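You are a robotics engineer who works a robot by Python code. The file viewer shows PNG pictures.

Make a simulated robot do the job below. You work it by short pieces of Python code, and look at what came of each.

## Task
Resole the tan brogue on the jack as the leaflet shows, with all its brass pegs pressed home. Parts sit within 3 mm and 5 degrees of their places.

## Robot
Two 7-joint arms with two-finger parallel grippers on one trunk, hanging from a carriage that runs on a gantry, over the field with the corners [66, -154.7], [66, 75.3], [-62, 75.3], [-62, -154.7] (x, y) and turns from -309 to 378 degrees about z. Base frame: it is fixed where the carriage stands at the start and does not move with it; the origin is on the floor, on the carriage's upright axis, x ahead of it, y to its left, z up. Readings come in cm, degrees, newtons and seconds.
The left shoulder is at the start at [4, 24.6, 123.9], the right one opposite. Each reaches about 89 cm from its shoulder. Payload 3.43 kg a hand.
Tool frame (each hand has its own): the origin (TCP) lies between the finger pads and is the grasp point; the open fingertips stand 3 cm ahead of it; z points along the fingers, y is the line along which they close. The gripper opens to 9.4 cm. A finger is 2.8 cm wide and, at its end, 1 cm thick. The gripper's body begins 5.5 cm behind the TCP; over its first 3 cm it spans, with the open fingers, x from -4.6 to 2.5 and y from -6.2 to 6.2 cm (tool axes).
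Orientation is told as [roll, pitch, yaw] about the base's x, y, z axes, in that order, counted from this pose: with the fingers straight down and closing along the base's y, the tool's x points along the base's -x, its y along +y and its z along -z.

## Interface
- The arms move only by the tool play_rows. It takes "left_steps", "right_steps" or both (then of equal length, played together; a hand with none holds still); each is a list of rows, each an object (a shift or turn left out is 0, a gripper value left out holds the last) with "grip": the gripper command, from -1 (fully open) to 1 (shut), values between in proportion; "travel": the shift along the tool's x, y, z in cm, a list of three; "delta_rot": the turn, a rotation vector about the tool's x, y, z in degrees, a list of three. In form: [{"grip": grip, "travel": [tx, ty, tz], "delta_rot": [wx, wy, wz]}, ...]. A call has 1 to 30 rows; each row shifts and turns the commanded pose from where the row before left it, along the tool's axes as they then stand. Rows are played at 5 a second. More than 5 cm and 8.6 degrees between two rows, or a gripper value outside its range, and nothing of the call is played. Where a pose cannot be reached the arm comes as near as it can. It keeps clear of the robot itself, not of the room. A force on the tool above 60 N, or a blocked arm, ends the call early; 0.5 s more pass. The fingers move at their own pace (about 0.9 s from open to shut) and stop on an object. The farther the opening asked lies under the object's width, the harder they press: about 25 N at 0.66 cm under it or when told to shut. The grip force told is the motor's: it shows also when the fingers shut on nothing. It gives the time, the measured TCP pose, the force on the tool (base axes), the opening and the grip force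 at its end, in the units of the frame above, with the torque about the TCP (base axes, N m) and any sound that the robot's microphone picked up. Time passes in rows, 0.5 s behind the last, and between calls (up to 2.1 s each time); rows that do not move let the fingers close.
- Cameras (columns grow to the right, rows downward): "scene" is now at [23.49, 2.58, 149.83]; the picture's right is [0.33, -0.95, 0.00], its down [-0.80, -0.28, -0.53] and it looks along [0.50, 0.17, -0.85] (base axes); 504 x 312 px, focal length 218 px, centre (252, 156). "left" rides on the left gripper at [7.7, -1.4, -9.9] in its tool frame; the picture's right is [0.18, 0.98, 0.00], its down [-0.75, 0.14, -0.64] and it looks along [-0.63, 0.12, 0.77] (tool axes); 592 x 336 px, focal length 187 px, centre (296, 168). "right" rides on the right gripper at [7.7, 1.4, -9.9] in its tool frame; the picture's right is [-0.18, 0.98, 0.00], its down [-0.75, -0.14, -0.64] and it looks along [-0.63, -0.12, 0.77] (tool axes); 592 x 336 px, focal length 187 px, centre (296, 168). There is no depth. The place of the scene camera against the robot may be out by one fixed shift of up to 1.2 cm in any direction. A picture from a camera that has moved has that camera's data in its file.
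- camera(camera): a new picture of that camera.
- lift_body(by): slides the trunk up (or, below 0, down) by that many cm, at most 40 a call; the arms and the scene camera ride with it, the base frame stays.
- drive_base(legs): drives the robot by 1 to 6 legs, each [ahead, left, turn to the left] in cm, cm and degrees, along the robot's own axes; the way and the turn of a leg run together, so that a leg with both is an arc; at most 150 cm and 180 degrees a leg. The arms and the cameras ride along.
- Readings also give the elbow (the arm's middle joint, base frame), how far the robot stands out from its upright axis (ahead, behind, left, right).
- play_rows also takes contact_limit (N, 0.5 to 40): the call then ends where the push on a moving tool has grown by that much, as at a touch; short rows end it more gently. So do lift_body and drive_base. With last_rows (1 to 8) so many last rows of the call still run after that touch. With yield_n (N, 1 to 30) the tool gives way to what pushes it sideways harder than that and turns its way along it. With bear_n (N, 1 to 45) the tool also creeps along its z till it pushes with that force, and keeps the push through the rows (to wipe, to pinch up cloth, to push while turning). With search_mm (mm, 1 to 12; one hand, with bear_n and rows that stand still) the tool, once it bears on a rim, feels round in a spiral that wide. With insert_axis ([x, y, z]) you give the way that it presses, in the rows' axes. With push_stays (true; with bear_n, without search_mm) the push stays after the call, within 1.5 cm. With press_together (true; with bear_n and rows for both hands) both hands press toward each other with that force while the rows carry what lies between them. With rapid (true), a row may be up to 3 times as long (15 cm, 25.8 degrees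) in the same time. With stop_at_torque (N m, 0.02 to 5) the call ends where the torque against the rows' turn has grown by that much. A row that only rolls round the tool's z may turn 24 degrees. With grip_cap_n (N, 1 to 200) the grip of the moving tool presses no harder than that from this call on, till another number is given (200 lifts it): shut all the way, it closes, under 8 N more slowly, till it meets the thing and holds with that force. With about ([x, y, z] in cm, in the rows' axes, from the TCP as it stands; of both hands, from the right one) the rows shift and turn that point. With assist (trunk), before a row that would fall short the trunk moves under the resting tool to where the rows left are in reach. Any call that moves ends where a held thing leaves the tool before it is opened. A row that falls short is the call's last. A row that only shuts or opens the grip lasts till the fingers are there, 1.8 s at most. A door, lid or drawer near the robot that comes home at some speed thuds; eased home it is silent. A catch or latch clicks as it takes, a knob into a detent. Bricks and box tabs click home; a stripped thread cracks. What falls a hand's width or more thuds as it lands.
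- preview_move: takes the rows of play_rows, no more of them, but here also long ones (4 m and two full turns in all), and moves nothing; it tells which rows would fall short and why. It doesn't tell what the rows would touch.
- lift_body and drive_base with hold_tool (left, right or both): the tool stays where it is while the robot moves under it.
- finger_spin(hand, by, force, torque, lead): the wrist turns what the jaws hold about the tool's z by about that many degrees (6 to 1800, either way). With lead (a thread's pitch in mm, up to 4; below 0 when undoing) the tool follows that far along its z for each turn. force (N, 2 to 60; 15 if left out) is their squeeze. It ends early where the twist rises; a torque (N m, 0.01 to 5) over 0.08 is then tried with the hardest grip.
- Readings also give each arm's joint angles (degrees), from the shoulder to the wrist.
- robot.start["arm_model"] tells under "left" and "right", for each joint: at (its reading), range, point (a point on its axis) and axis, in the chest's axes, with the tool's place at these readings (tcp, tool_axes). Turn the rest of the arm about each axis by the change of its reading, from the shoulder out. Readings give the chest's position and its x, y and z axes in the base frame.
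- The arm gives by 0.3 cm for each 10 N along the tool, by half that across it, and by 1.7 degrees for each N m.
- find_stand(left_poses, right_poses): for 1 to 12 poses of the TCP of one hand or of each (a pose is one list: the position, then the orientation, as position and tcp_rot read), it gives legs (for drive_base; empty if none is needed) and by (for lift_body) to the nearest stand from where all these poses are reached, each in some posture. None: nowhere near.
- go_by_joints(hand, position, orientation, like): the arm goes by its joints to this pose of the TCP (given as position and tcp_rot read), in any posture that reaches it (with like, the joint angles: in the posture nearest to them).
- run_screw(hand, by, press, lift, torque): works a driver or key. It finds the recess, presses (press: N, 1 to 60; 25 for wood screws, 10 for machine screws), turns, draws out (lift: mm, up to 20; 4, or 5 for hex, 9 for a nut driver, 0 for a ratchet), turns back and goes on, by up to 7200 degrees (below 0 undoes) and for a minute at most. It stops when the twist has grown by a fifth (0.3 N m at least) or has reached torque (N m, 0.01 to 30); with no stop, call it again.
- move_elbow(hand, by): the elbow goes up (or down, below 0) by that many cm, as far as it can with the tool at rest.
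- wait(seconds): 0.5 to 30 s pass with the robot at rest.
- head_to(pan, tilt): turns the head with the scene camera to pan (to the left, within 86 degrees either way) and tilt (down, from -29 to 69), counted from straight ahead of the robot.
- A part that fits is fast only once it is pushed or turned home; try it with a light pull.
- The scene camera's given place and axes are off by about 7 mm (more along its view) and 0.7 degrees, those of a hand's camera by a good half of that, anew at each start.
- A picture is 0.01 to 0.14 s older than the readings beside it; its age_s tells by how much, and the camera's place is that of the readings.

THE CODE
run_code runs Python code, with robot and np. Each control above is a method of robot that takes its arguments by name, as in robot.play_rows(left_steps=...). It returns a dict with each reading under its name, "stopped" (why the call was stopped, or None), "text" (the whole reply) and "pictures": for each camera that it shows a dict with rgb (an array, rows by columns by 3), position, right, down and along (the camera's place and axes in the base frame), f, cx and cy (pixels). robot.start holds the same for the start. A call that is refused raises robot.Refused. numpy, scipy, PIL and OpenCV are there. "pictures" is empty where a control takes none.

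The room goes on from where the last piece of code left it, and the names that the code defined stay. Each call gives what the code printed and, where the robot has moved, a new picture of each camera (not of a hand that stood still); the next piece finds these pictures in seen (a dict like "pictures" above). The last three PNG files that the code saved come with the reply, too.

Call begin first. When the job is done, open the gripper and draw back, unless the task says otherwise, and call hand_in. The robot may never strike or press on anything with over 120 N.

Request:
begin()

```text
The code runs in /workdir/runs/start0.
time_s: 0.0
left_position: [58.63, 28.55, 124.86]
left_tcp_rot: [-0.1, -0.3, 0.0]
left_wrist_force: [0.0, 0.1, -0.1]
left_torque: [-0.01, -0.01, 0.05]
left_grip_width: 9.38
left_grasp_force: 0.0
left_joint angles: [137.8, 13.6, -146.7, 60.5, -83.7, 58.7, 115.9]
left_elbow: [28.29, 30.83, 146.91]
right_position: [37.75, -10.37, 119.88]
right_tcp_rot: [0.0, 0.0, 0.0]
right_wrist_force: [0.8, 0.0, 1.3]
right_torque: [-0.03, -0.02, -0.01]
right_grip_width: 9.42
right_grasp_force: 0.1
right_joint angles: [160.9, 18.2, -132.6, 120.3, -44.0, 50.6, -172.5]
right_elbow: [16.58, -32.98, 154.36]
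trunk travel left (down, up): [-55.2, 22.9]
robot x, y, heading: [-0.06, 0.25, 0.1]
stands out: [63.6, 9.4, 38.8, 40.5]
chest position: [0.01, 0.01, 123.87]
chest axes: [[1.0, 0.0, 0.0], [0.0, 1.0, 0.0], [0.0, 0.0, 1.0]]
head pan, tilt: [19.0, 58.2]
at 0 s; pictures: scene, right, left
```

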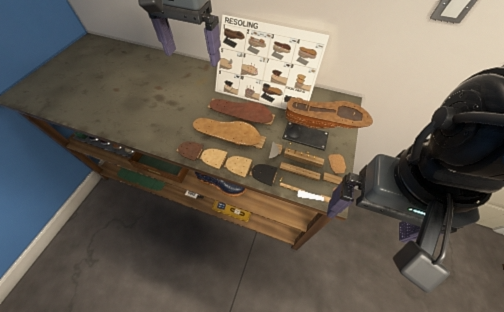

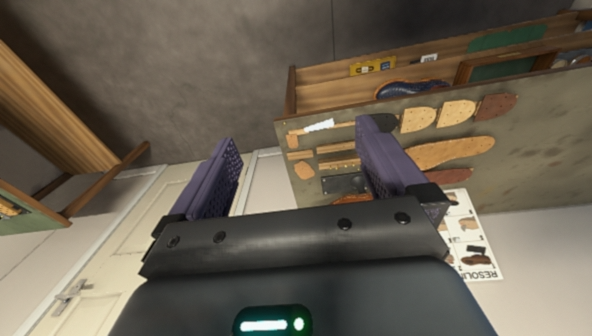

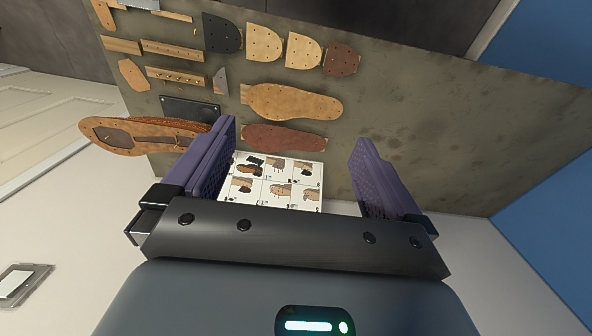

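```python
from PIL import Image
import cv2, json
s=robot.start
print(s.keys())
for k,v in s['pictures'].items():
    print(k,{a:(b if a!='rgb' else b.shape) for a,b in v.items()})
print(s['arm_model'])
def up(img,name,box=None,k=3):
    im=Image.fromarray(img)
    if box: im=im.crop(box)
    im=im.resize((int(im.width*k),int(im.height*k)),Image.LANCZOS); im.save(name)
up(s['pictures']['scene']['rgb'],'a.png',(160,0,400,230),5)
up(s['pictures']['left']['rgb'],'b.png',(60,0,380,230),4)
```

```text
dict_keys(['stopped', 'text', 'time_s', 'left_position', 'left_tcp_rot', 'left_wrist_force', 'left_torque', 'left_grip_width', 'left_grasp_force', 'left_joint angles', 'left_elbow', 'right_position', 'right_tcp_rot', 'right_wrist_force', 'right_torque', 'right_grip_width', 'right_grasp_force', 'right_joint angles', 'right_elbow', 'trunk travel left (down, up)', 'robot x, y, heading', 'stands out', 'chest position', 'chest axes', 'head pan, tilt', 'pictures', 'arm_model'])
scene {'position': array([ 23.49,   2.58, 149.83]), 'right': array([ 0.3251, -0.9457,  0.    ]), 'down': array([-0.8041, -0.2764, -0.5263]), 'along': array([ 0.4977,  0.1711, -0.8503]), 'f': 218.3, 'cx': 252.0, 'cy': 156.0, 'age_s': 0.036, 'rgb': (312, 504, 3)}
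right {'position': array([ 30.1 ,  -8.94, 129.65]), 'right': array([ 0.1834,  0.983 , -0.001 ]), 'down': array([ 0.7542, -0.1401,  0.6415]), 'along': array([ 0.6305, -0.1183, -0.7671]), 'f': 187.0, 'cx': 296.0, 'cy': 168.0, 'age_s': 0.051, 'rgb': (336, 592, 3)}
left {'position': array([ 50.75,  27.21, 134.83]), 'right': array([-0.1842,  0.9829, -0.002 ]), 'down': array([0.749 , 0.1416, 0.6472]), 'along': array([ 0.6364,  0.1178, -0.7622]), 'f': 187.0, 'cx': 296.0, 'cy': 168.0, 'age_s': 0.042, 'rgb': (336, 592, 3)}
{'left': {'at': [137.77, 13.65, -146.68, 60.52, -83.65, 58.73, 115.87], 'range': [[-66.0, 170.0], [-23.0, 147.0], [-147.0, 147.0], [2.0, 144.0], [-84.0, 84.0], [-115.0, 115.0], [-172.0, 172.0]], 'point': [[4.0, 17.32, 0.0], [4.0, 24.62, 0.0], [10.64, 27.02, 7.31], [28.34, 30.94, 22.92], [55.52, 22.54, 24.14], [58.46, 28.54, 20.1], [58.49, 28.54, 14.6]], 'axis': [[0.0, -1.0, 0.0], [-0.7404, 0.0, 0.6722], [-0.6532, -0.2359, -0.7195], [0.2742, 0.812, -0.5152], [-0.2213, -0.4681, -0.8555], [-0.8998, 0.4363, -0.0059], [-0.006, 0.0012, 1.0]], 'slides': [False, False, False, False, False, False, False], 'tcp': [58.57, 28.52, 1.1], 'tool_axes': [[-1.0, 0.0, -0.006], [0.0, 1.0, -0.0012], [0.006, -0.0012, -1.0]]}, 'right': {'at': [160.91, 18.16, -132.62, 120.27, -43.95, 50.62, -172.46], 'range': [[-66.0, 170.0], [-23.0, 147.0], [-147.0, 147.0], [2.0, 144.0], [-84.0, 84.0], [-115.0, 115.0], [-172.0, 172.0]], 'point': [[4.0, -17.32, 0.0], [4.0, -24.62, 0.0], [7.16, -27.79, 9.13], [16.76, -32.99, 30.41], [31.77, -11.19, 19.9], [37.76, -10.4, 14.94], [37.76, -10.4, 9.44]], 'axis': [[0.0, -1.0, 0.0], [0.945, 0.0, -0.327], [0.3107, -0.3117, 0.8979], [-0.6264, 0.6434, 0.4401], [0.6287, 0.0833, 0.7731], [-0.1312, 0.9914, -0.0001], [0.0002, -0.0001, -1.0]], 'slides': [False, False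, False, False, False, False, False], 'tcp': [37.76, -10.4, -4.06], 'tool_axes': [[-1.0, 0.0001, -0.0002], [0.0001, 1.0, -0.0001], [0.0002, -0.0001, -1.0]]}}
at 0 s; pictures: a.png, b.png
```

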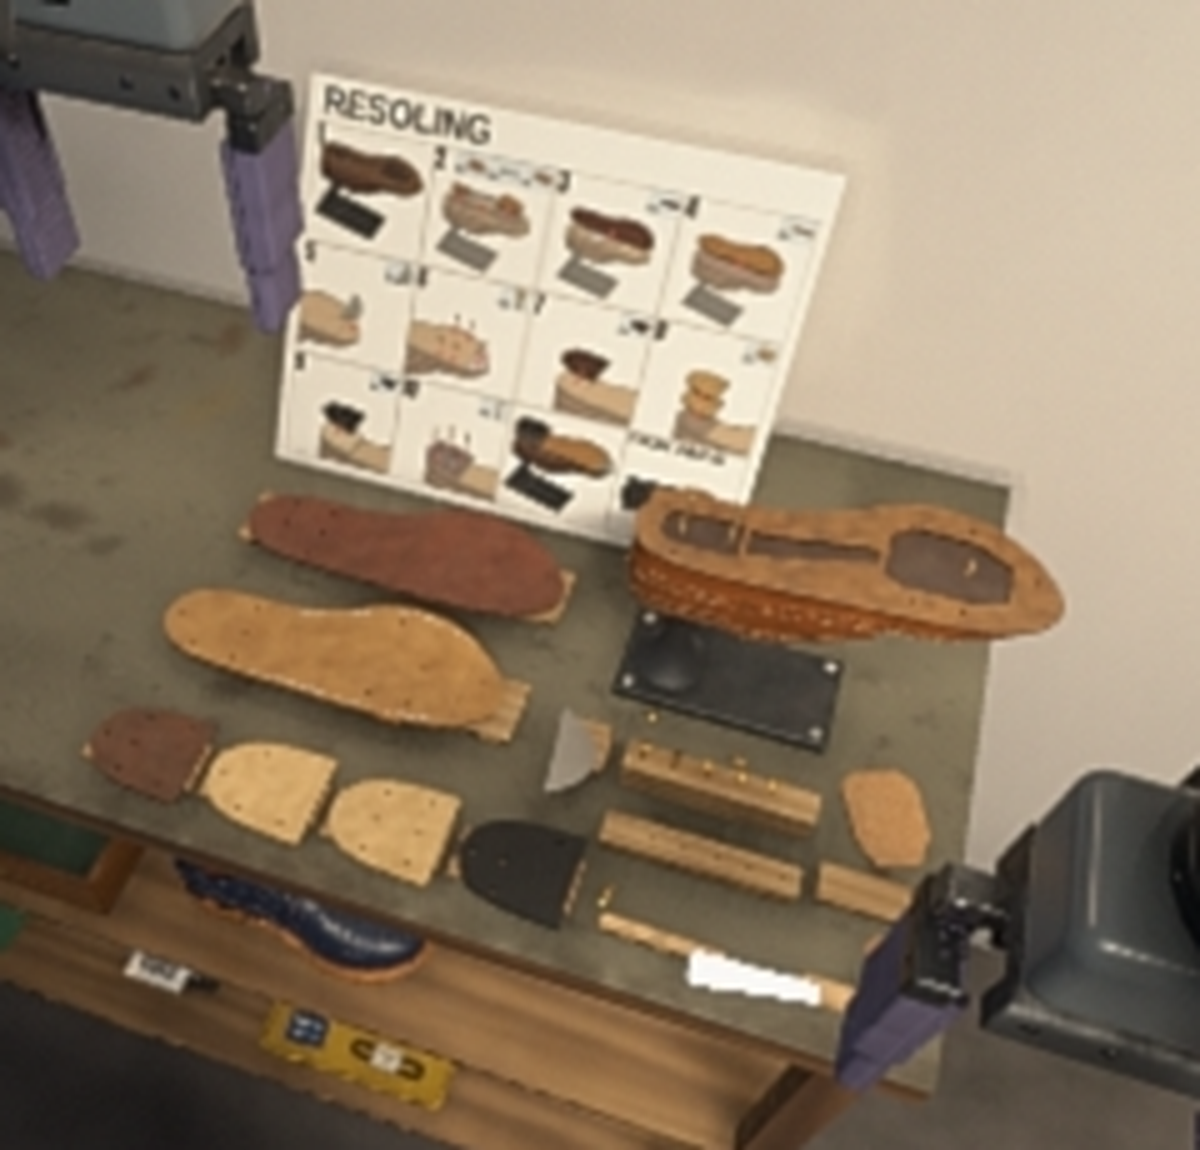

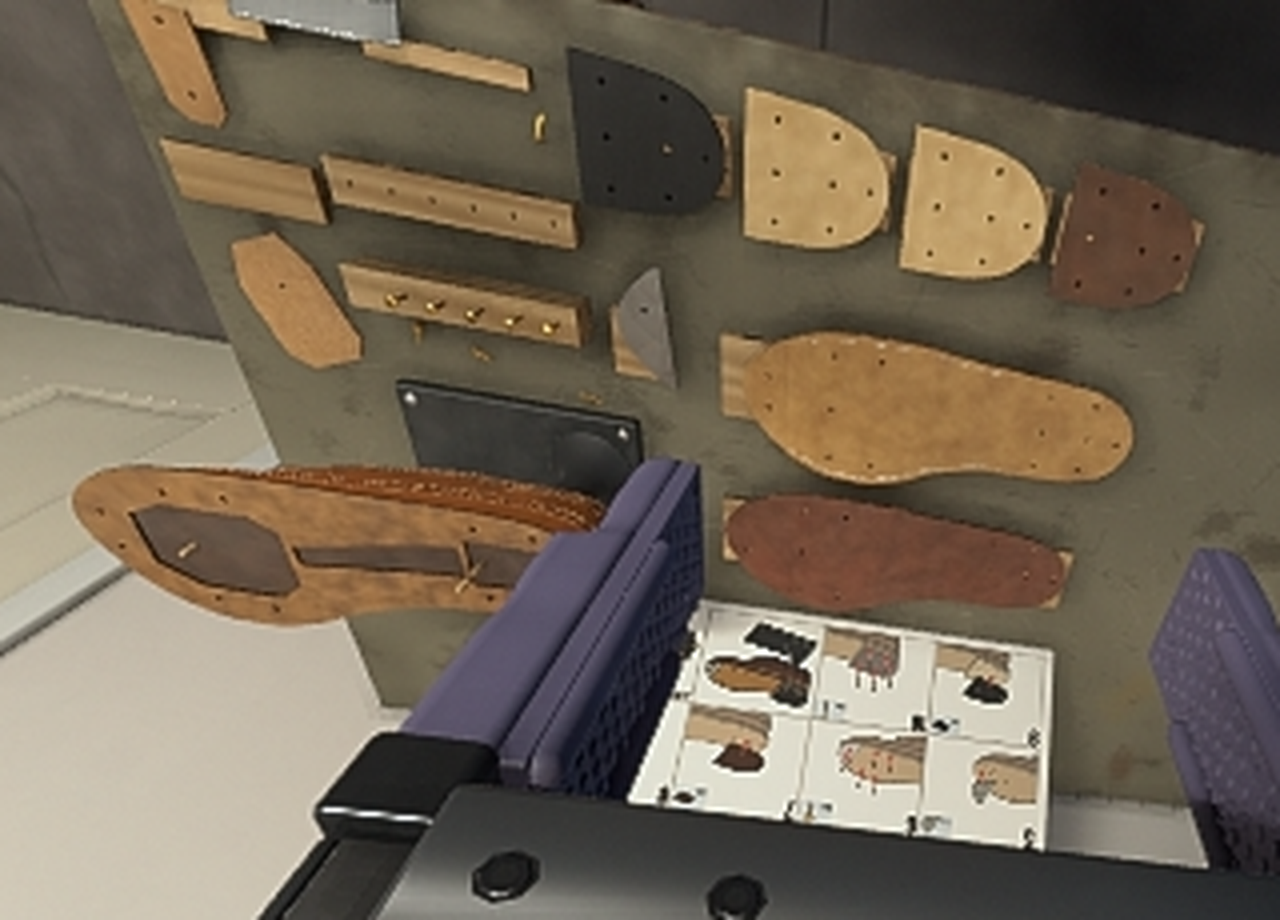

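```python
from scipy.spatial.transform import Rotation as Rot
R0=np.diag([-1.,1,-1])
def rpy2R(r): return Rot.from_euler('xyz',r,degrees=True).as_matrix()@R0
def R2rpy(R): return Rot.from_matrix(R@R0.T).as_euler('xyz',degrees=True)
def ray(p,u,v):
    d=p['along']+p['right']*(u-p['cx'])/p['f']+p['down']*(v-p['cy'])/p['f']
    return np.array(p['position'],float),d/np.linalg.norm(d)
def tri(obs):
    A=np.zeros((3,3));b=np.zeros(3);rs=[]
    for p,u,v in obs:
        o,d=ray(p,u,v);M=np.eye(3)-np.outer(d,d);A+=M;b+=M@o;rs.append((o,M))
    x=np.linalg.solve(A,b)
    return x,[round(float(np.linalg.norm(M@(x-o))),2) for o,M in rs]
def onz(p,u,v,z):
    o,d=ray(p,u,v);return o+d*(z-o[2])/d[2]
def proj(p,x):
    d=np.array(x)-p['position'];z=d@p['along']
    return np.array([p['cx']+p['f']*(d@p['right'])/z,p['cy']+p['f']*(d@p['down'])/z])
S=s['pictures']['scene'];L=s['pictures']['left'];Rr=s['pictures']['right']
def a(u,v):return (S,160+u/5,v/5)
def b(u,v):return (L,60+u/4,v/4)
np.set_printoptions(precision=2,suppress=True,linewidth=160)
for n,pa,pb in [('jack screw1',(627,680),(623,433)),('jack screw 2',(817,733),(410,398)),('toe tip',(1063,605),(73,495)),('leaflet bl',(275,457),(1055,650)),('black heel corner',(557,927),(570,48)),('table far right',(1010,487),(383,708)),('outsole heel',(165,620),(1133,435)),('pin',(970,570),(185,550)),('tan lift corner',(428,884),(747,88))]:
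    print(n,tri([a(*pa),b(*pb)]))
```

```text
jack screw1 (array([78.11,  7.14, 79.26]), [0.03, 0.03])
jack screw 2 (array([78.26, -8.28, 79.01]), [0.1, 0.1])
toe tip (array([ 80.31, -19.05,  95.35]), [0.37, 0.37])
leaflet bl (array([94.96, 46.39, 76.47]), [0.39, 0.39])
black heel corner (array([55.18,  6.4 , 79.92]), [0.07, 0.07])
table far right (array([115.12, -21.57,  76.33]), [0.43, 0.43])
outsole heel (array([71.04, 45.18, 79.81]), [0.38, 0.38])
pin (array([ 82.06, -13.28,  95.7 ]), [0.31, 0.31])
tan lift corner (array([55.26, 16.13, 79.9 ]), [0.24, 0.24])
at 0 s; pictures: none, as the robot has not moved
```

```python
ST={'r':s}
def upd(r):
    if 'left_position' in r: ST['r']=r
    return r
def pose(h):
    r=ST['r'];return np.array(r[h+'_position'],float),rpy2R(r[h+'_tcp_rot'])
def brief(r,h=None):
    for hh in ([h] if h else ['left','right']):
        if hh+'_position' in r:
            print(hh,'t',r['time_s'],'pos',r[hh+'_position'],'rot',r[hh+'_tcp_rot'],'F',r[hh+'_wrist_force'],'T',r[hh+'_torque'],'w',r[hh+'_grip_width'],'g',r[hh+'_grasp_force'],'stop',r['stopped'])
    for k in r:
        if 'sound' in k or 'heard' in k: print(k,r[k])
def mkrows(p0,Ra,p1,Rb,step=4.0,rstep=7.0,grip=None,n=None):
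    rv=Rot.from_matrix(Ra.T@Rb).as_rotvec(degrees=True)
    d=np.array(p1,float)-p0
    if n is None: n=max(1,int(np.ceil(max(np.linalg.norm(d)/step,np.linalg.norm(rv)/rstep))))
    rows=[];Rc=Ra.copy();dR=Rot.from_rotvec(rv/n,degrees=True).as_matrix()
    for i in range(n):
        row={'travel':[float(x) for x in Rc.T@(d/n)],'delta_rot':[float(x) for x in rv/n]}
        if grip is not None: row['grip']=float(grip)
        rows.append(row);Rc=Rc@dR
    return rows
def play(h,rows,**kw):
    return upd(robot.play_rows(**{h+'_steps':rows},**kw))
def preview(h,p1,rpy):
    p0,Ra=pose(h);Rb=rpy2R(rpy) if np.ndim(rpy)==1 else rpy
    rows=mkrows(p0,Ra,p1,Rb)
    if len(rows)>30: rows=mkrows(p0,Ra,p1,Rb,n=30)
    r=robot.preview_move(**{h+'_steps':rows});return r['text']
def move(h,p1,rpy=None,step=3.0,rstep=7.0,grip=None,quiet=False,**kw):
    p0,Ra=pose(h)
    Rb=Ra if rpy is None else (rpy2R(rpy) if np.ndim(rpy)==1 else rpy)
    rows=mkrows(p0,Ra,p1,Rb,step,rstep,grip)
    while rows:
        r=play(h,rows[:30],**kw);rows=rows[30:]
        if r['stopped']: break
    if not quiet: brief(r,h)
    return r
r=upd(robot.drive_base(legs=[[20,0,0]]))
print(r['text'])
print(preview('left',[85,27,112],[0,-30,0]))
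```

```text
time_s: 1.8
left_position: [79.32, 28.38, 125.01]
left_tcp_rot: [-0.1, -0.3, -0.1]
left_wrist_force: [-0.2, 0.0, 0.1]
left_torque: [0.02, -0.01, -0.01]
left_grip_width: 9.38
left_grasp_force: 0.0
left_joint angles: [137.8, 13.6, -146.7, 60.5, -83.7, 58.7, 115.9]
left_elbow: [49.01, 30.93, 146.58]
right_position: [58.38, -10.52, 119.72]
right_tcp_rot: [0.0, 0.0, -0.1]
right_wrist_force: [-0.2, -0.2, -0.2]
right_torque: [0.01, -0.03, 0.02]
right_grip_width: 9.42
right_grasp_force: 0.1
right_joint angles: [160.9, 18.2, -132.6, 120.3, -43.9, 50.6, -172.5]
right_elbow: [37.08, -32.85, 154.22]
trunk travel left (down, up): [-55.2, 22.9]
robot x, y, heading: [20.57, 0.08, -0.2]
stands out: [63.7, 9.4, 38.8, 40.5]
chest position: [20.61, 0.01, 123.92]
chest axes: [[1.0, -0.0026, 0.0002], [0.0026, 1.0, 0.0], [-0.0002, 0.0, 1.0]]
head pan, tilt: [19.0, 58.2]
every row is in reach
at 2 s; pictures: scene, right, left
```

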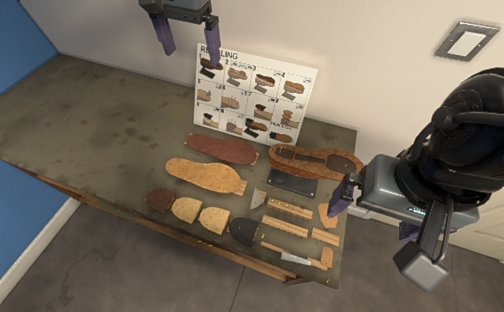

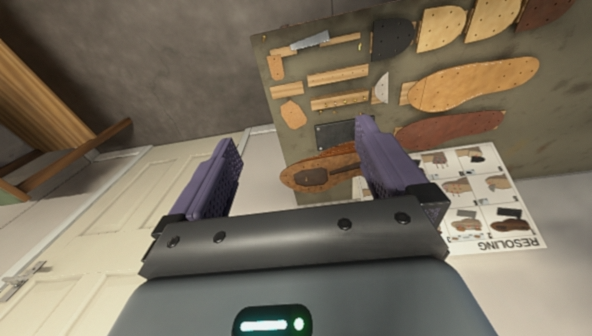

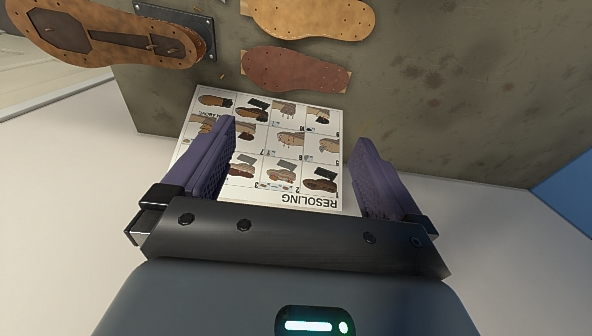

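```python
L2=seen['left'];S2=seen['scene'];R2=seen['right']
print('TL',tri([(S,222,15),(L2,342,215),(R2,548,248)]))
print('BL',tri([(S,215,91.4),(L2,342,109.5),(R2,497,141)]))
print('TR',tri([(S,329,35.4),(S2,319,67)]))
r=move('left',[86,27,114],[0,-35,0])
def flip(p,name,box=None,k=2.5):
    im=Image.fromarray(p['rgb'])
    if box: im=im.crop(box)
    im=im.rotate(180).resize((int(im.width*k),int(im.height*k)),Image.LANCZOS); im.save(name)
def cam(c):
    return robot.camera(camera=c)['pictures'][c]
p=cam('left');flip(p,'a.png')
```

```text
TL (array([108.  ,  45.01, 106.04]), [0.93, 0.7, 0.28])
BL (array([90.96, 44.05, 81.38]), [0.65, 0.33, 0.34])
TR (array([113.46,   1.8 , 102.18]), [0.05, 0.05])
left t 3.4 pos [85.85, 27.1, 114.08] rot [0.2, -34.9, -0.1] F [0.4, -0.5, 0.7] T [0.01, -0.02, -0.03] w 9.38 g 0.0 stop None
at 3 s; pictures: scene, left, a.png
```

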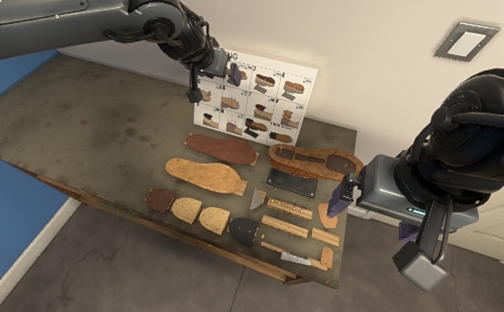

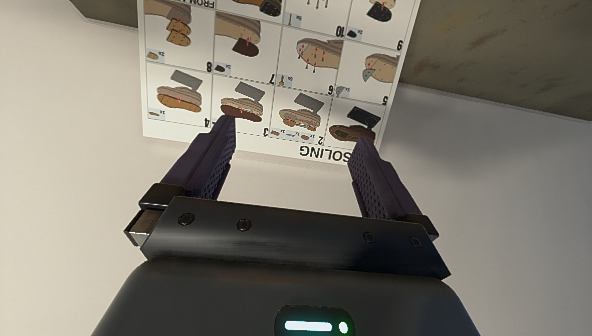

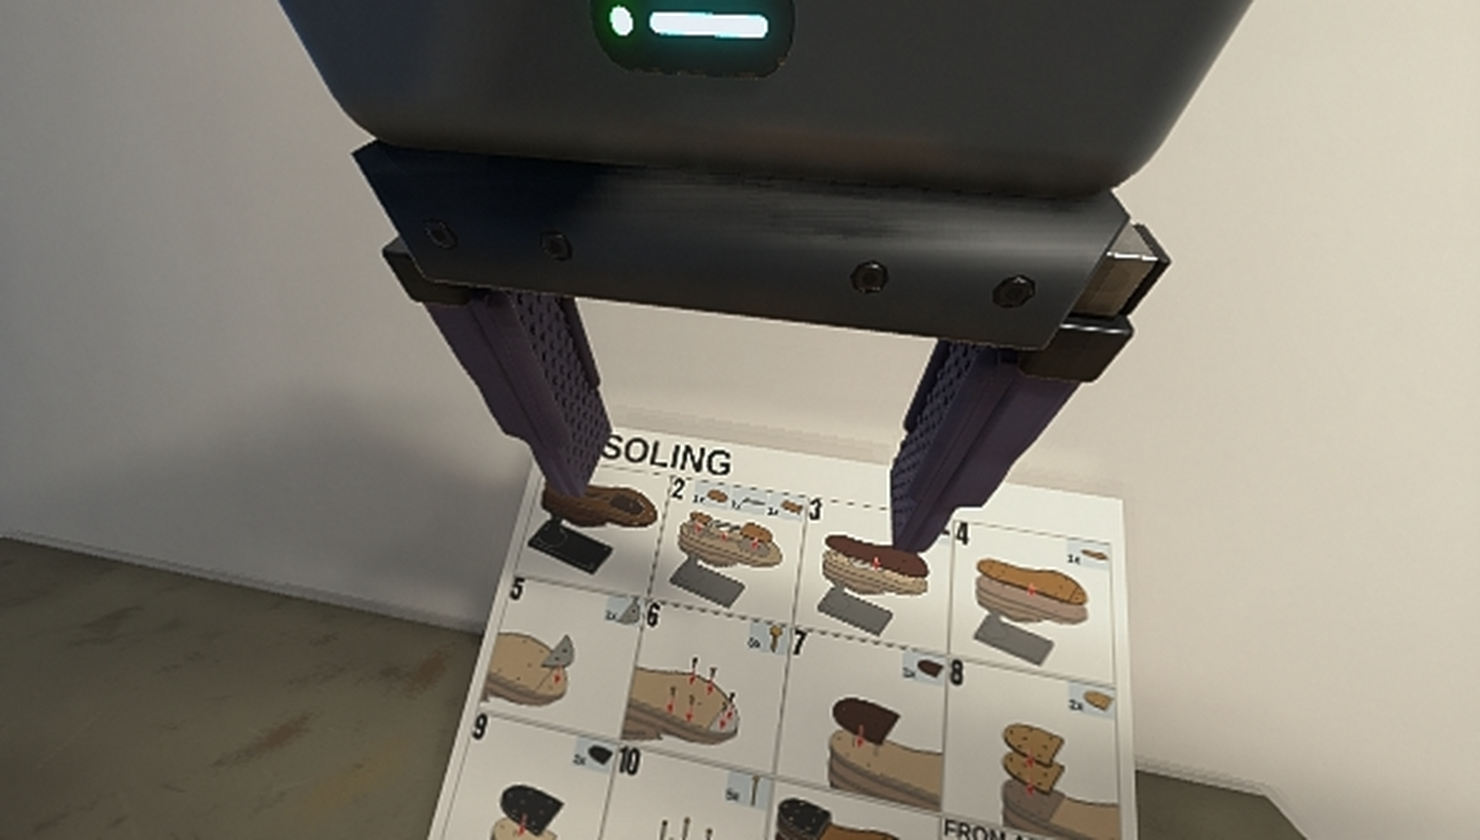

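```python
L3=p
print('TR',tri([(S,329,35.4),(S2,319,67),(L3,592-1122/2.5,336-500/2.5)]))
print('R of RESOLING G',tri([(S,160+487/5,130/5),(L2,285,197),(L3,592-720/2.5,336-463/2.5)]))
print('5',tri([(S,160+311/5,252/5),(L3,592-517/2.5,336-590/2.5),(L2,338,162)]))
print('9',tri([(S,160+300/5,362/5),(L3,592-480/2.5,336-727/2.5),(L2,339,135)]))
print('8',tri([(S,160+660/5,330/5),(L3,592-957/2.5,336-673/2.5)]))
print('4',tri([(S,160+692/5,207/5),(L3,592-962/2.5,336-535/2.5)]))
up(L2['rgb'],'a.png',(160,70,360,230),6)
```

```text
TR (array([107.98,   1.9 , 105.8 ]), [0.64, 0.12, 0.52])
R of RESOLING G (array([107.35,  30.29, 104.17]), [1.08, 0.65, 0.78])
5 (array([99.96, 42.93, 95.75]), [0.88, 0.25, 0.64])
9 (array([96.56, 43.61, 87.19]), [0.87, 0.24, 0.63])
8 (array([102.02,  12.41,  94.14]), [0.22, 0.22])
4 (array([106.76,  12.33, 101.9 ]), [0.36, 0.36])
at 3 s; pictures: a.png
```

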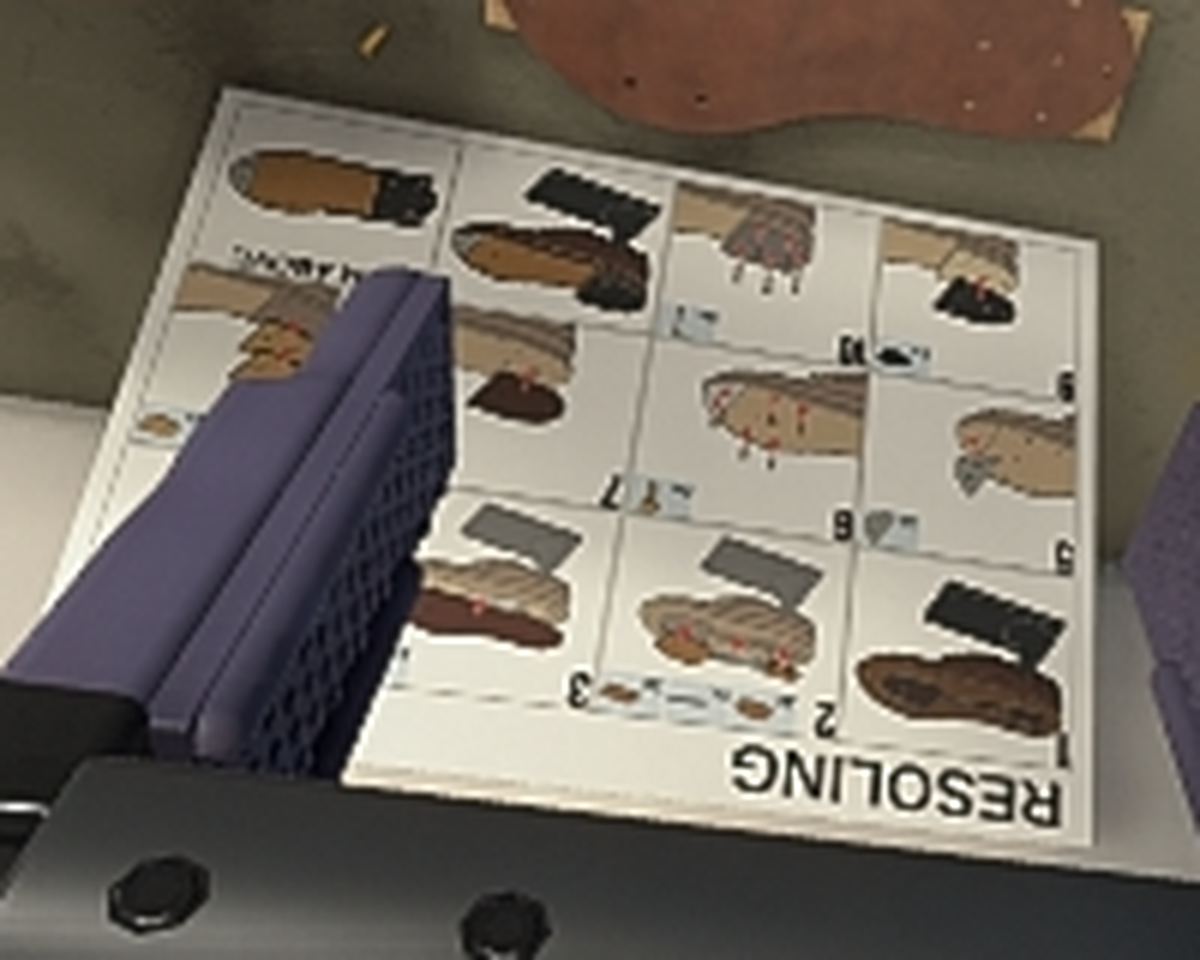

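```python
def ortho(p,origin,ex,ey,w,h,ppc,interp=cv2.INTER_CUBIC):
    # image with centre at origin; right = ex, down = ey ; w,h in cm
    W=int(w*ppc);H=int(h*ppc)
    xs=(np.arange(W)-W/2)/ppc;ys=(np.arange(H)-H/2)/ppc
    P=np.array(origin,float)[None,None]+xs[None,:,None]*np.array(ex,float)+ys[:,None,None]*np.array(ey,float)
    d=P-p['position'];z=d@p['along']
    u=p['cx']+p['f']*(d@p['right'])/z;v=p['cy']+p['f']*(d@p['down'])/z
    u[z<=0]=-10
    return cv2.remap(p['rgb'],(u-0.5).astype('f4'),(v-0.5).astype('f4'),interp)
LP=np.array([101.5,0,94.]);Lu=np.array([.5,0,.866]);Ln=np.array([-.866,0,.5])
LF={}
def leafshot(y,sv,name,cl=7.5,yc=None,w=24):
    t=LP+Lu*(sv+4.2)+Ln*cl;t[1]=y
    r=move('left',t,[0,-58,0])
    p=cam('left');LF[name]=p
    o=LP+Lu*sv;o[1]=y if yc is None else yc
    Image.fromarray(ortho(p,o,[0,-1,0],-Lu,w,12,60)).save(name+'.png')
print(preview('left',[99.6,34,105.7],[0,-58,0]))
leafshot(33,5,'r1a')
leafshot(16,5,'r1b')
```

```text
every row is in reach
left t 5.1 pos [99.76, 32.6, 105.92] rot [-0.2, -58.0, 0.1] F [1.2, -0.8, -0.4] T [0.02, -0.03, 0.0] w 9.38 g 0.0 stop None
left t 6.9 pos [99.51, 16.38, 105.33] rot [0.0, -58.0, -0.2] F [-0.5, 0.3, -0.2] T [0.05, 0.04, 0.01] w 9.38 g 0.1 stop None
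at 7 s; pictures: scene, left, r1a.png, r1b.png
```

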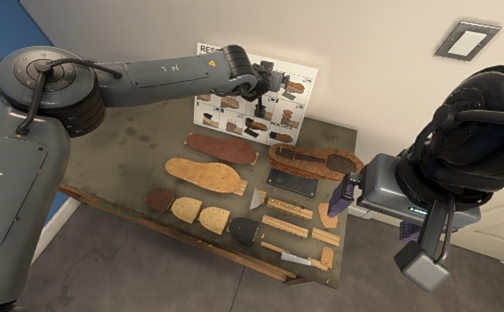

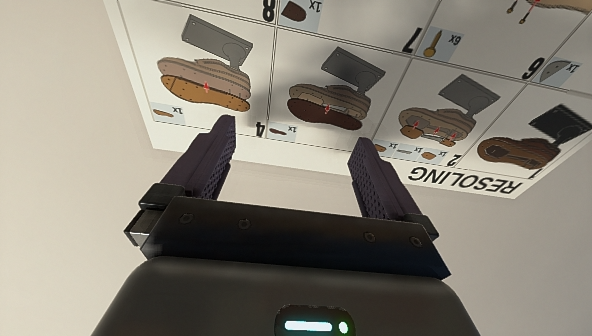

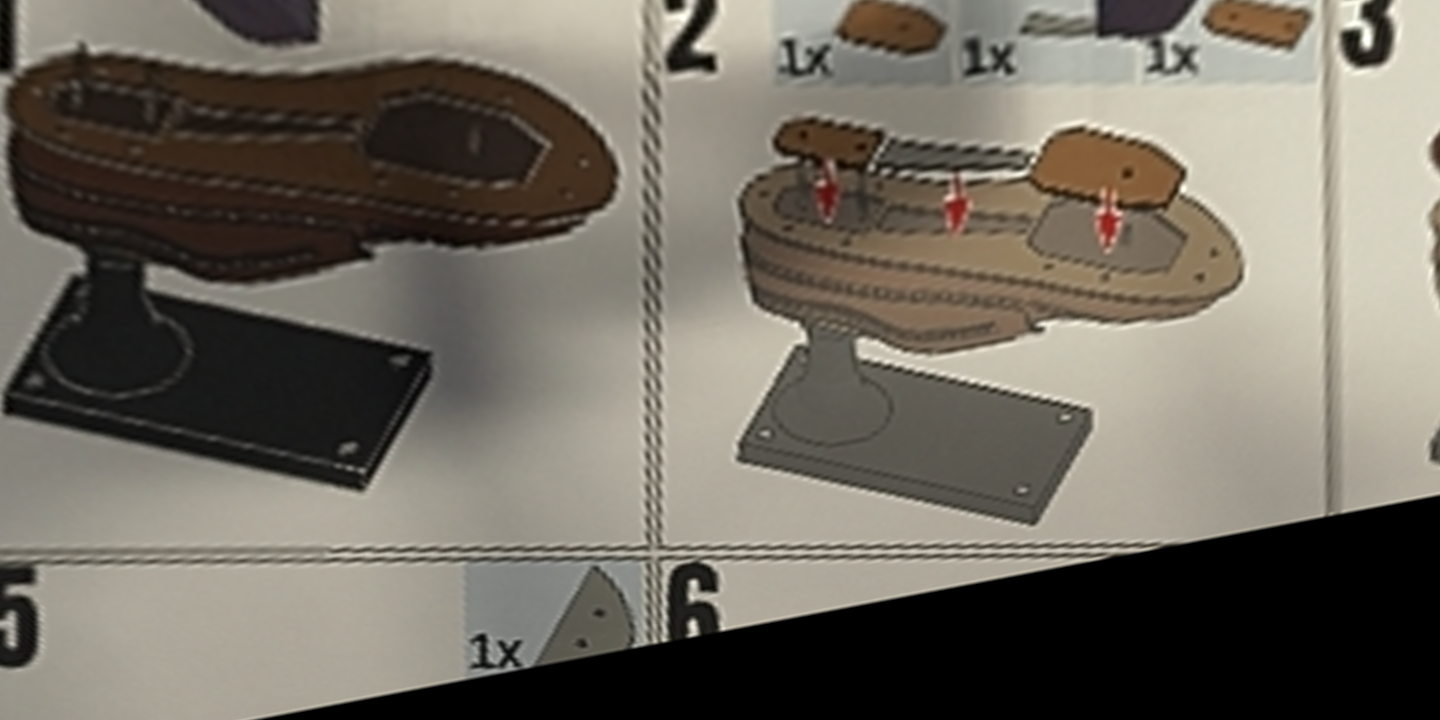

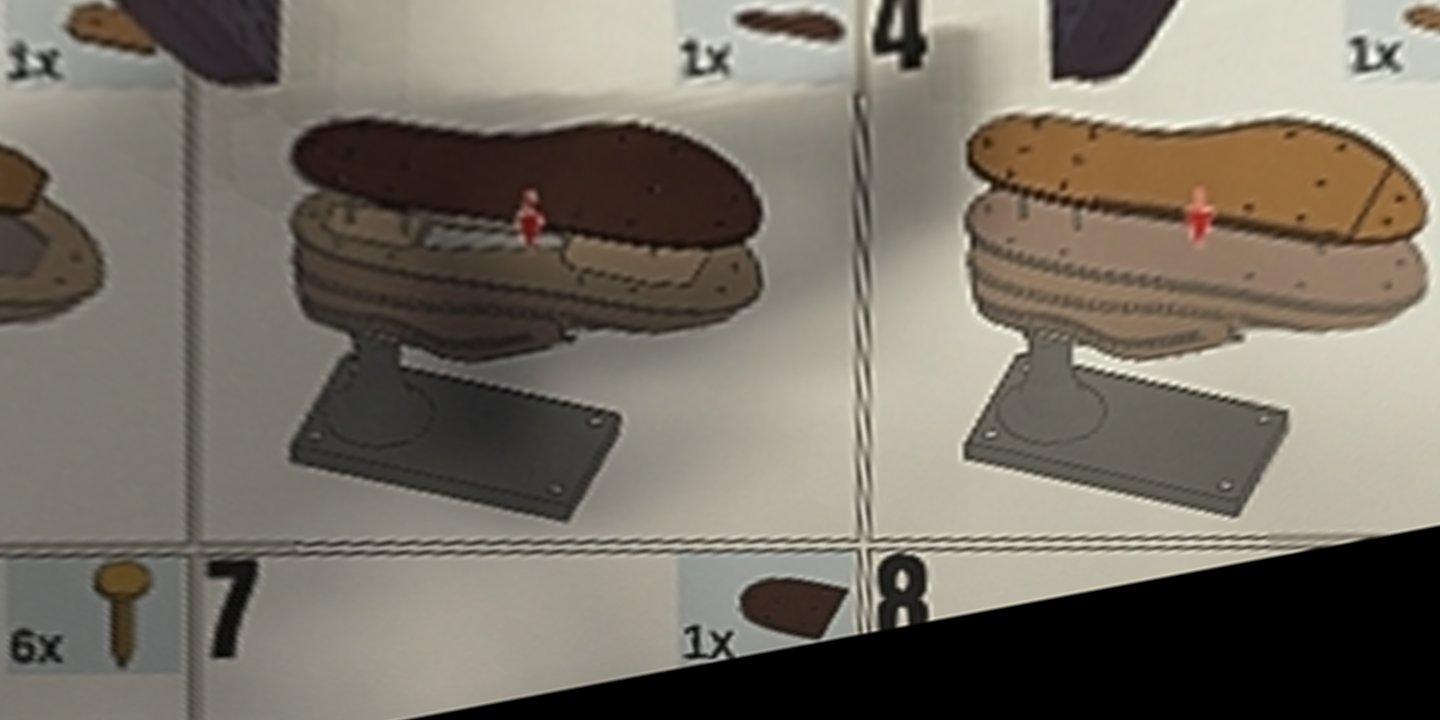

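```python
leafshot(22,-4.5,'r2b',yc=13)
leafshot(33,-4.5,'r2a')
```

```text
left t 8.4 pos [94.92, 21.69, 97.41] rot [0.0, -58.1, 0.2] F [-0.9, 0.8, -0.2] T [0.02, -0.03, 0.03] w 9.38 g 0.1 stop None
left t 9.9 pos [94.85, 32.87, 97.63] rot [0.1, -58.2, -0.1] F [0.1, -1.3, 0.3] T [0.01, 0.04, -0.05] w 9.38 g 0.0 stop None
at 10 s; pictures: scene, left, r2b.png, r2a.png
```

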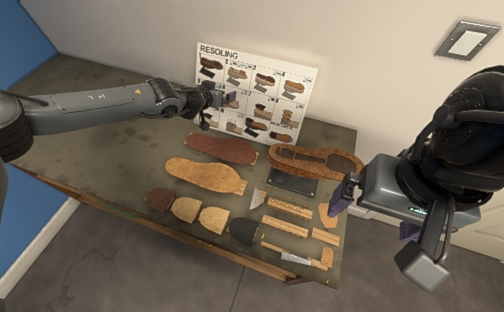

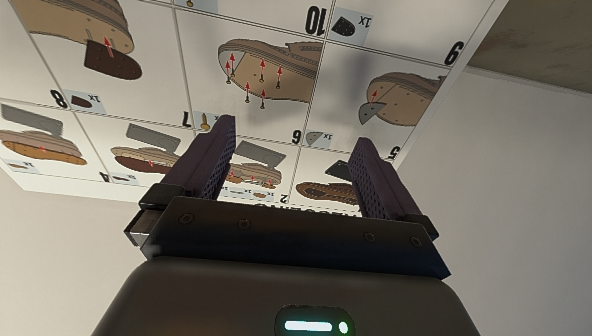

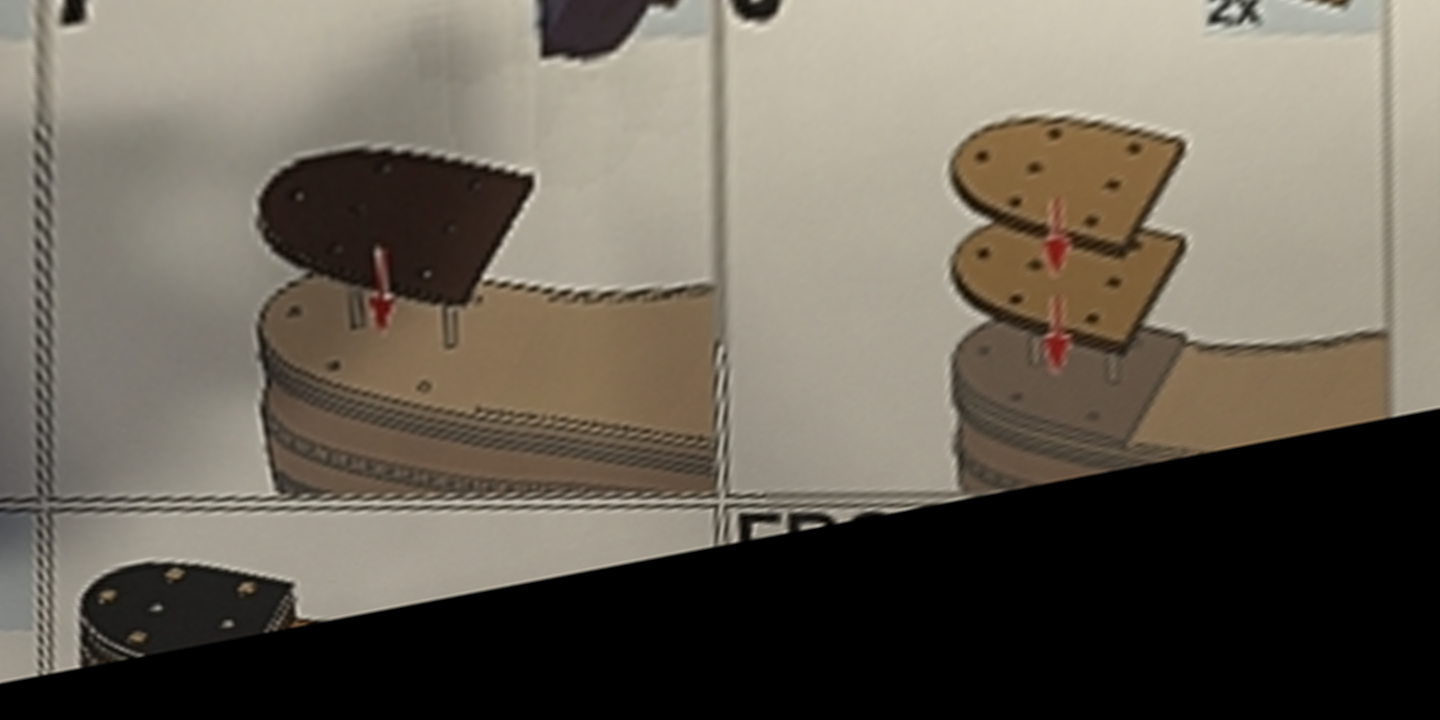

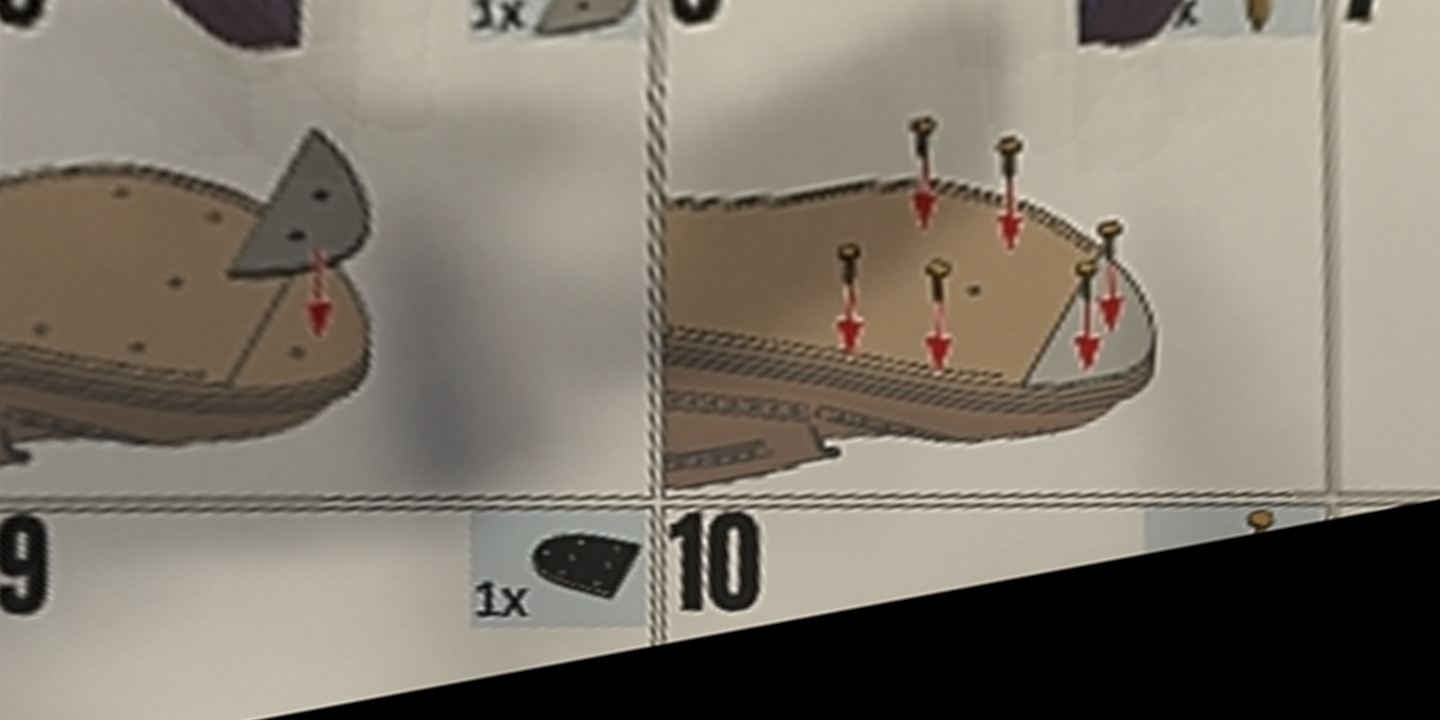

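```python
leafshot(33,-13,'r3a',cl=8)
leafshot(23,-13,'r3b',cl=8,yc=13)
```

```text
left t 11.1 pos [90.31, 33.2, 90.28] rot [-0.1, -58.2, 0.1] F [0.1, -0.2, 0.2] T [-0.03, 0.02, -0.03] w 9.38 g 0.1 stop None
left t 12.4 pos [90.1, 22.8, 90.36] rot [-0.3, -57.6, 0.3] F [-0.2, 0.2, 0.6] T [0.0, -0.03, 0.0] w 9.38 g 0.0 stop None
at 12 s; pictures: scene, left, r3a.png, r3b.png
```

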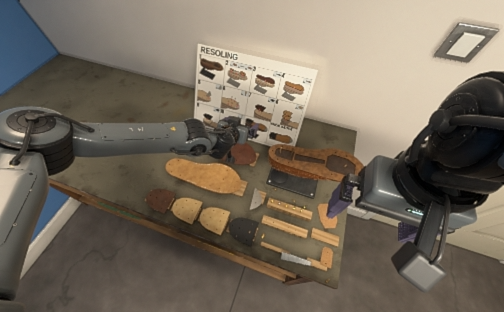

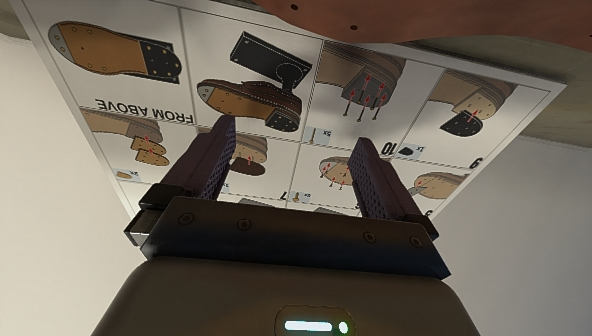

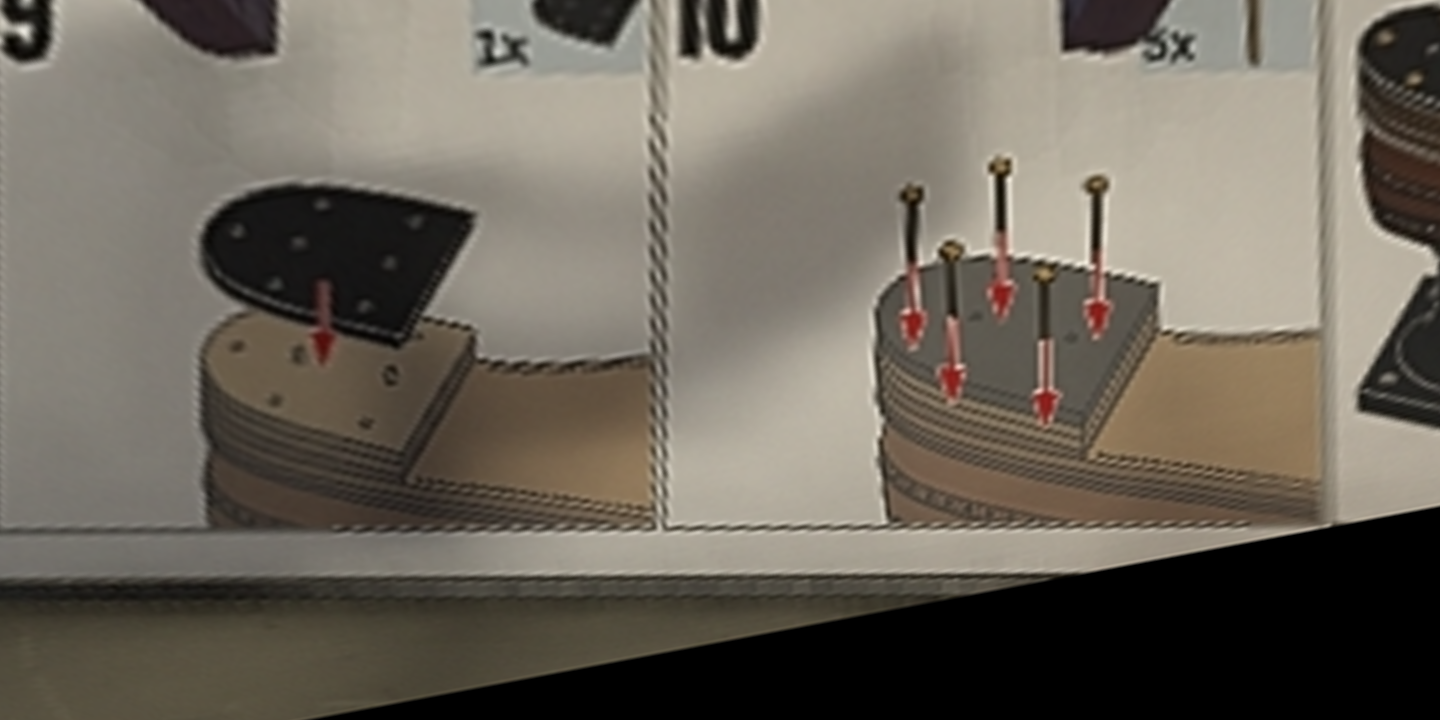

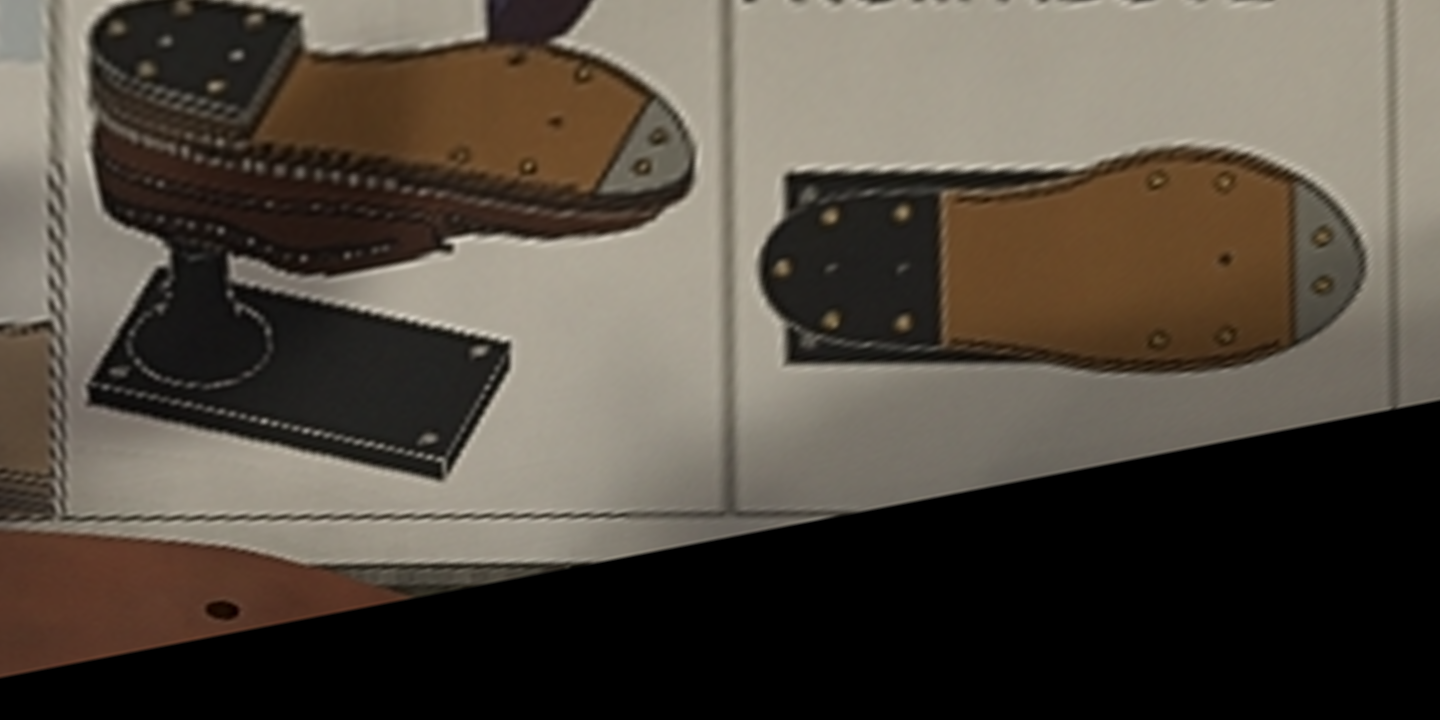

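```python
r=move('left',[82,26,101],[0,-45,0])
r=move('left',[72,26,104],[0,0,0])
r=upd(robot.wait(seconds=0.5));brief(r,'left')
print(r['left_joint angles'],r['chest position'])
def top(p,c,z,w,h,ppc=50):
    # top view: picture up = +x, picture right = -y
    return ortho(p,[c[0],c[1],z],[0,-1,0],[-1,0,0],w,h,ppc)
def grid(img,c,w,h,ppc,st=2):
    img=img.copy();H,W=img.shape[:2]
    for y in np.arange(np.ceil((c[1]-w/2)/st)*st,c[1]+w/2,st):
        u=int(round(W/2-(y-c[1])*ppc));cv2.line(img,(u,0),(u,12),(0,255,255),1);cv2.putText(img,'%g'%y,(u+2,24),cv2.FONT_HERSHEY_SIMPLEX,.45,(0,255,255),1)
    for x in np.arange(np.ceil((c[0]-h/2)/st)*st,c[0]+h/2,st):
        v=int(round(H/2-(x-c[0])*ppc));cv2.line(img,(0,v),(12,v),(0,255,255),1);cv2.putText(img,'%g'%x,(14,v+4),cv2.FONT_HERSHEY_SIMPLEX,.45,(0,255,255),1)
    return img
def savetop(p,c,z,w,h,ppc,name,st=2):
    Image.fromarray(grid(top(p,c,z,w,h,ppc),c,w,h,ppc,st)).save(name)
V={}
V['s1']=cam('left');savetop(V['s1'],(72,24),80,56,36,25,'a.png')
```

```text
left t 13.8 pos [81.54, 26.29, 100.73] rot [0.1, -45.1, -0.1] F [0.2, -0.1, -0.5] T [0.02, 0.02, 0.01] w 9.38 g 0.0 stop None
left t 15.6 pos [72.32, 26.03, 104.48] rot [0.0, -0.1, 0.0] F [-0.4, -0.2, 0.2] T [-0.02, 0.01, 0.02] w 9.38 g 0.0 stop None
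left t 16.1 pos [72.31, 26.03, 104.47] rot [0.1, -0.1, 0.0] F [-0.4, 0.1, -0.1] T [0.03, -0.01, -0.01] w 9.38 g 0.1 stop None
[116.7, 40.0, -116.5, 96.7, -79.2, 18.9, 143.9] [20.54, 0.0, 123.68]
at 16 s; pictures: scene, left, a.png
```

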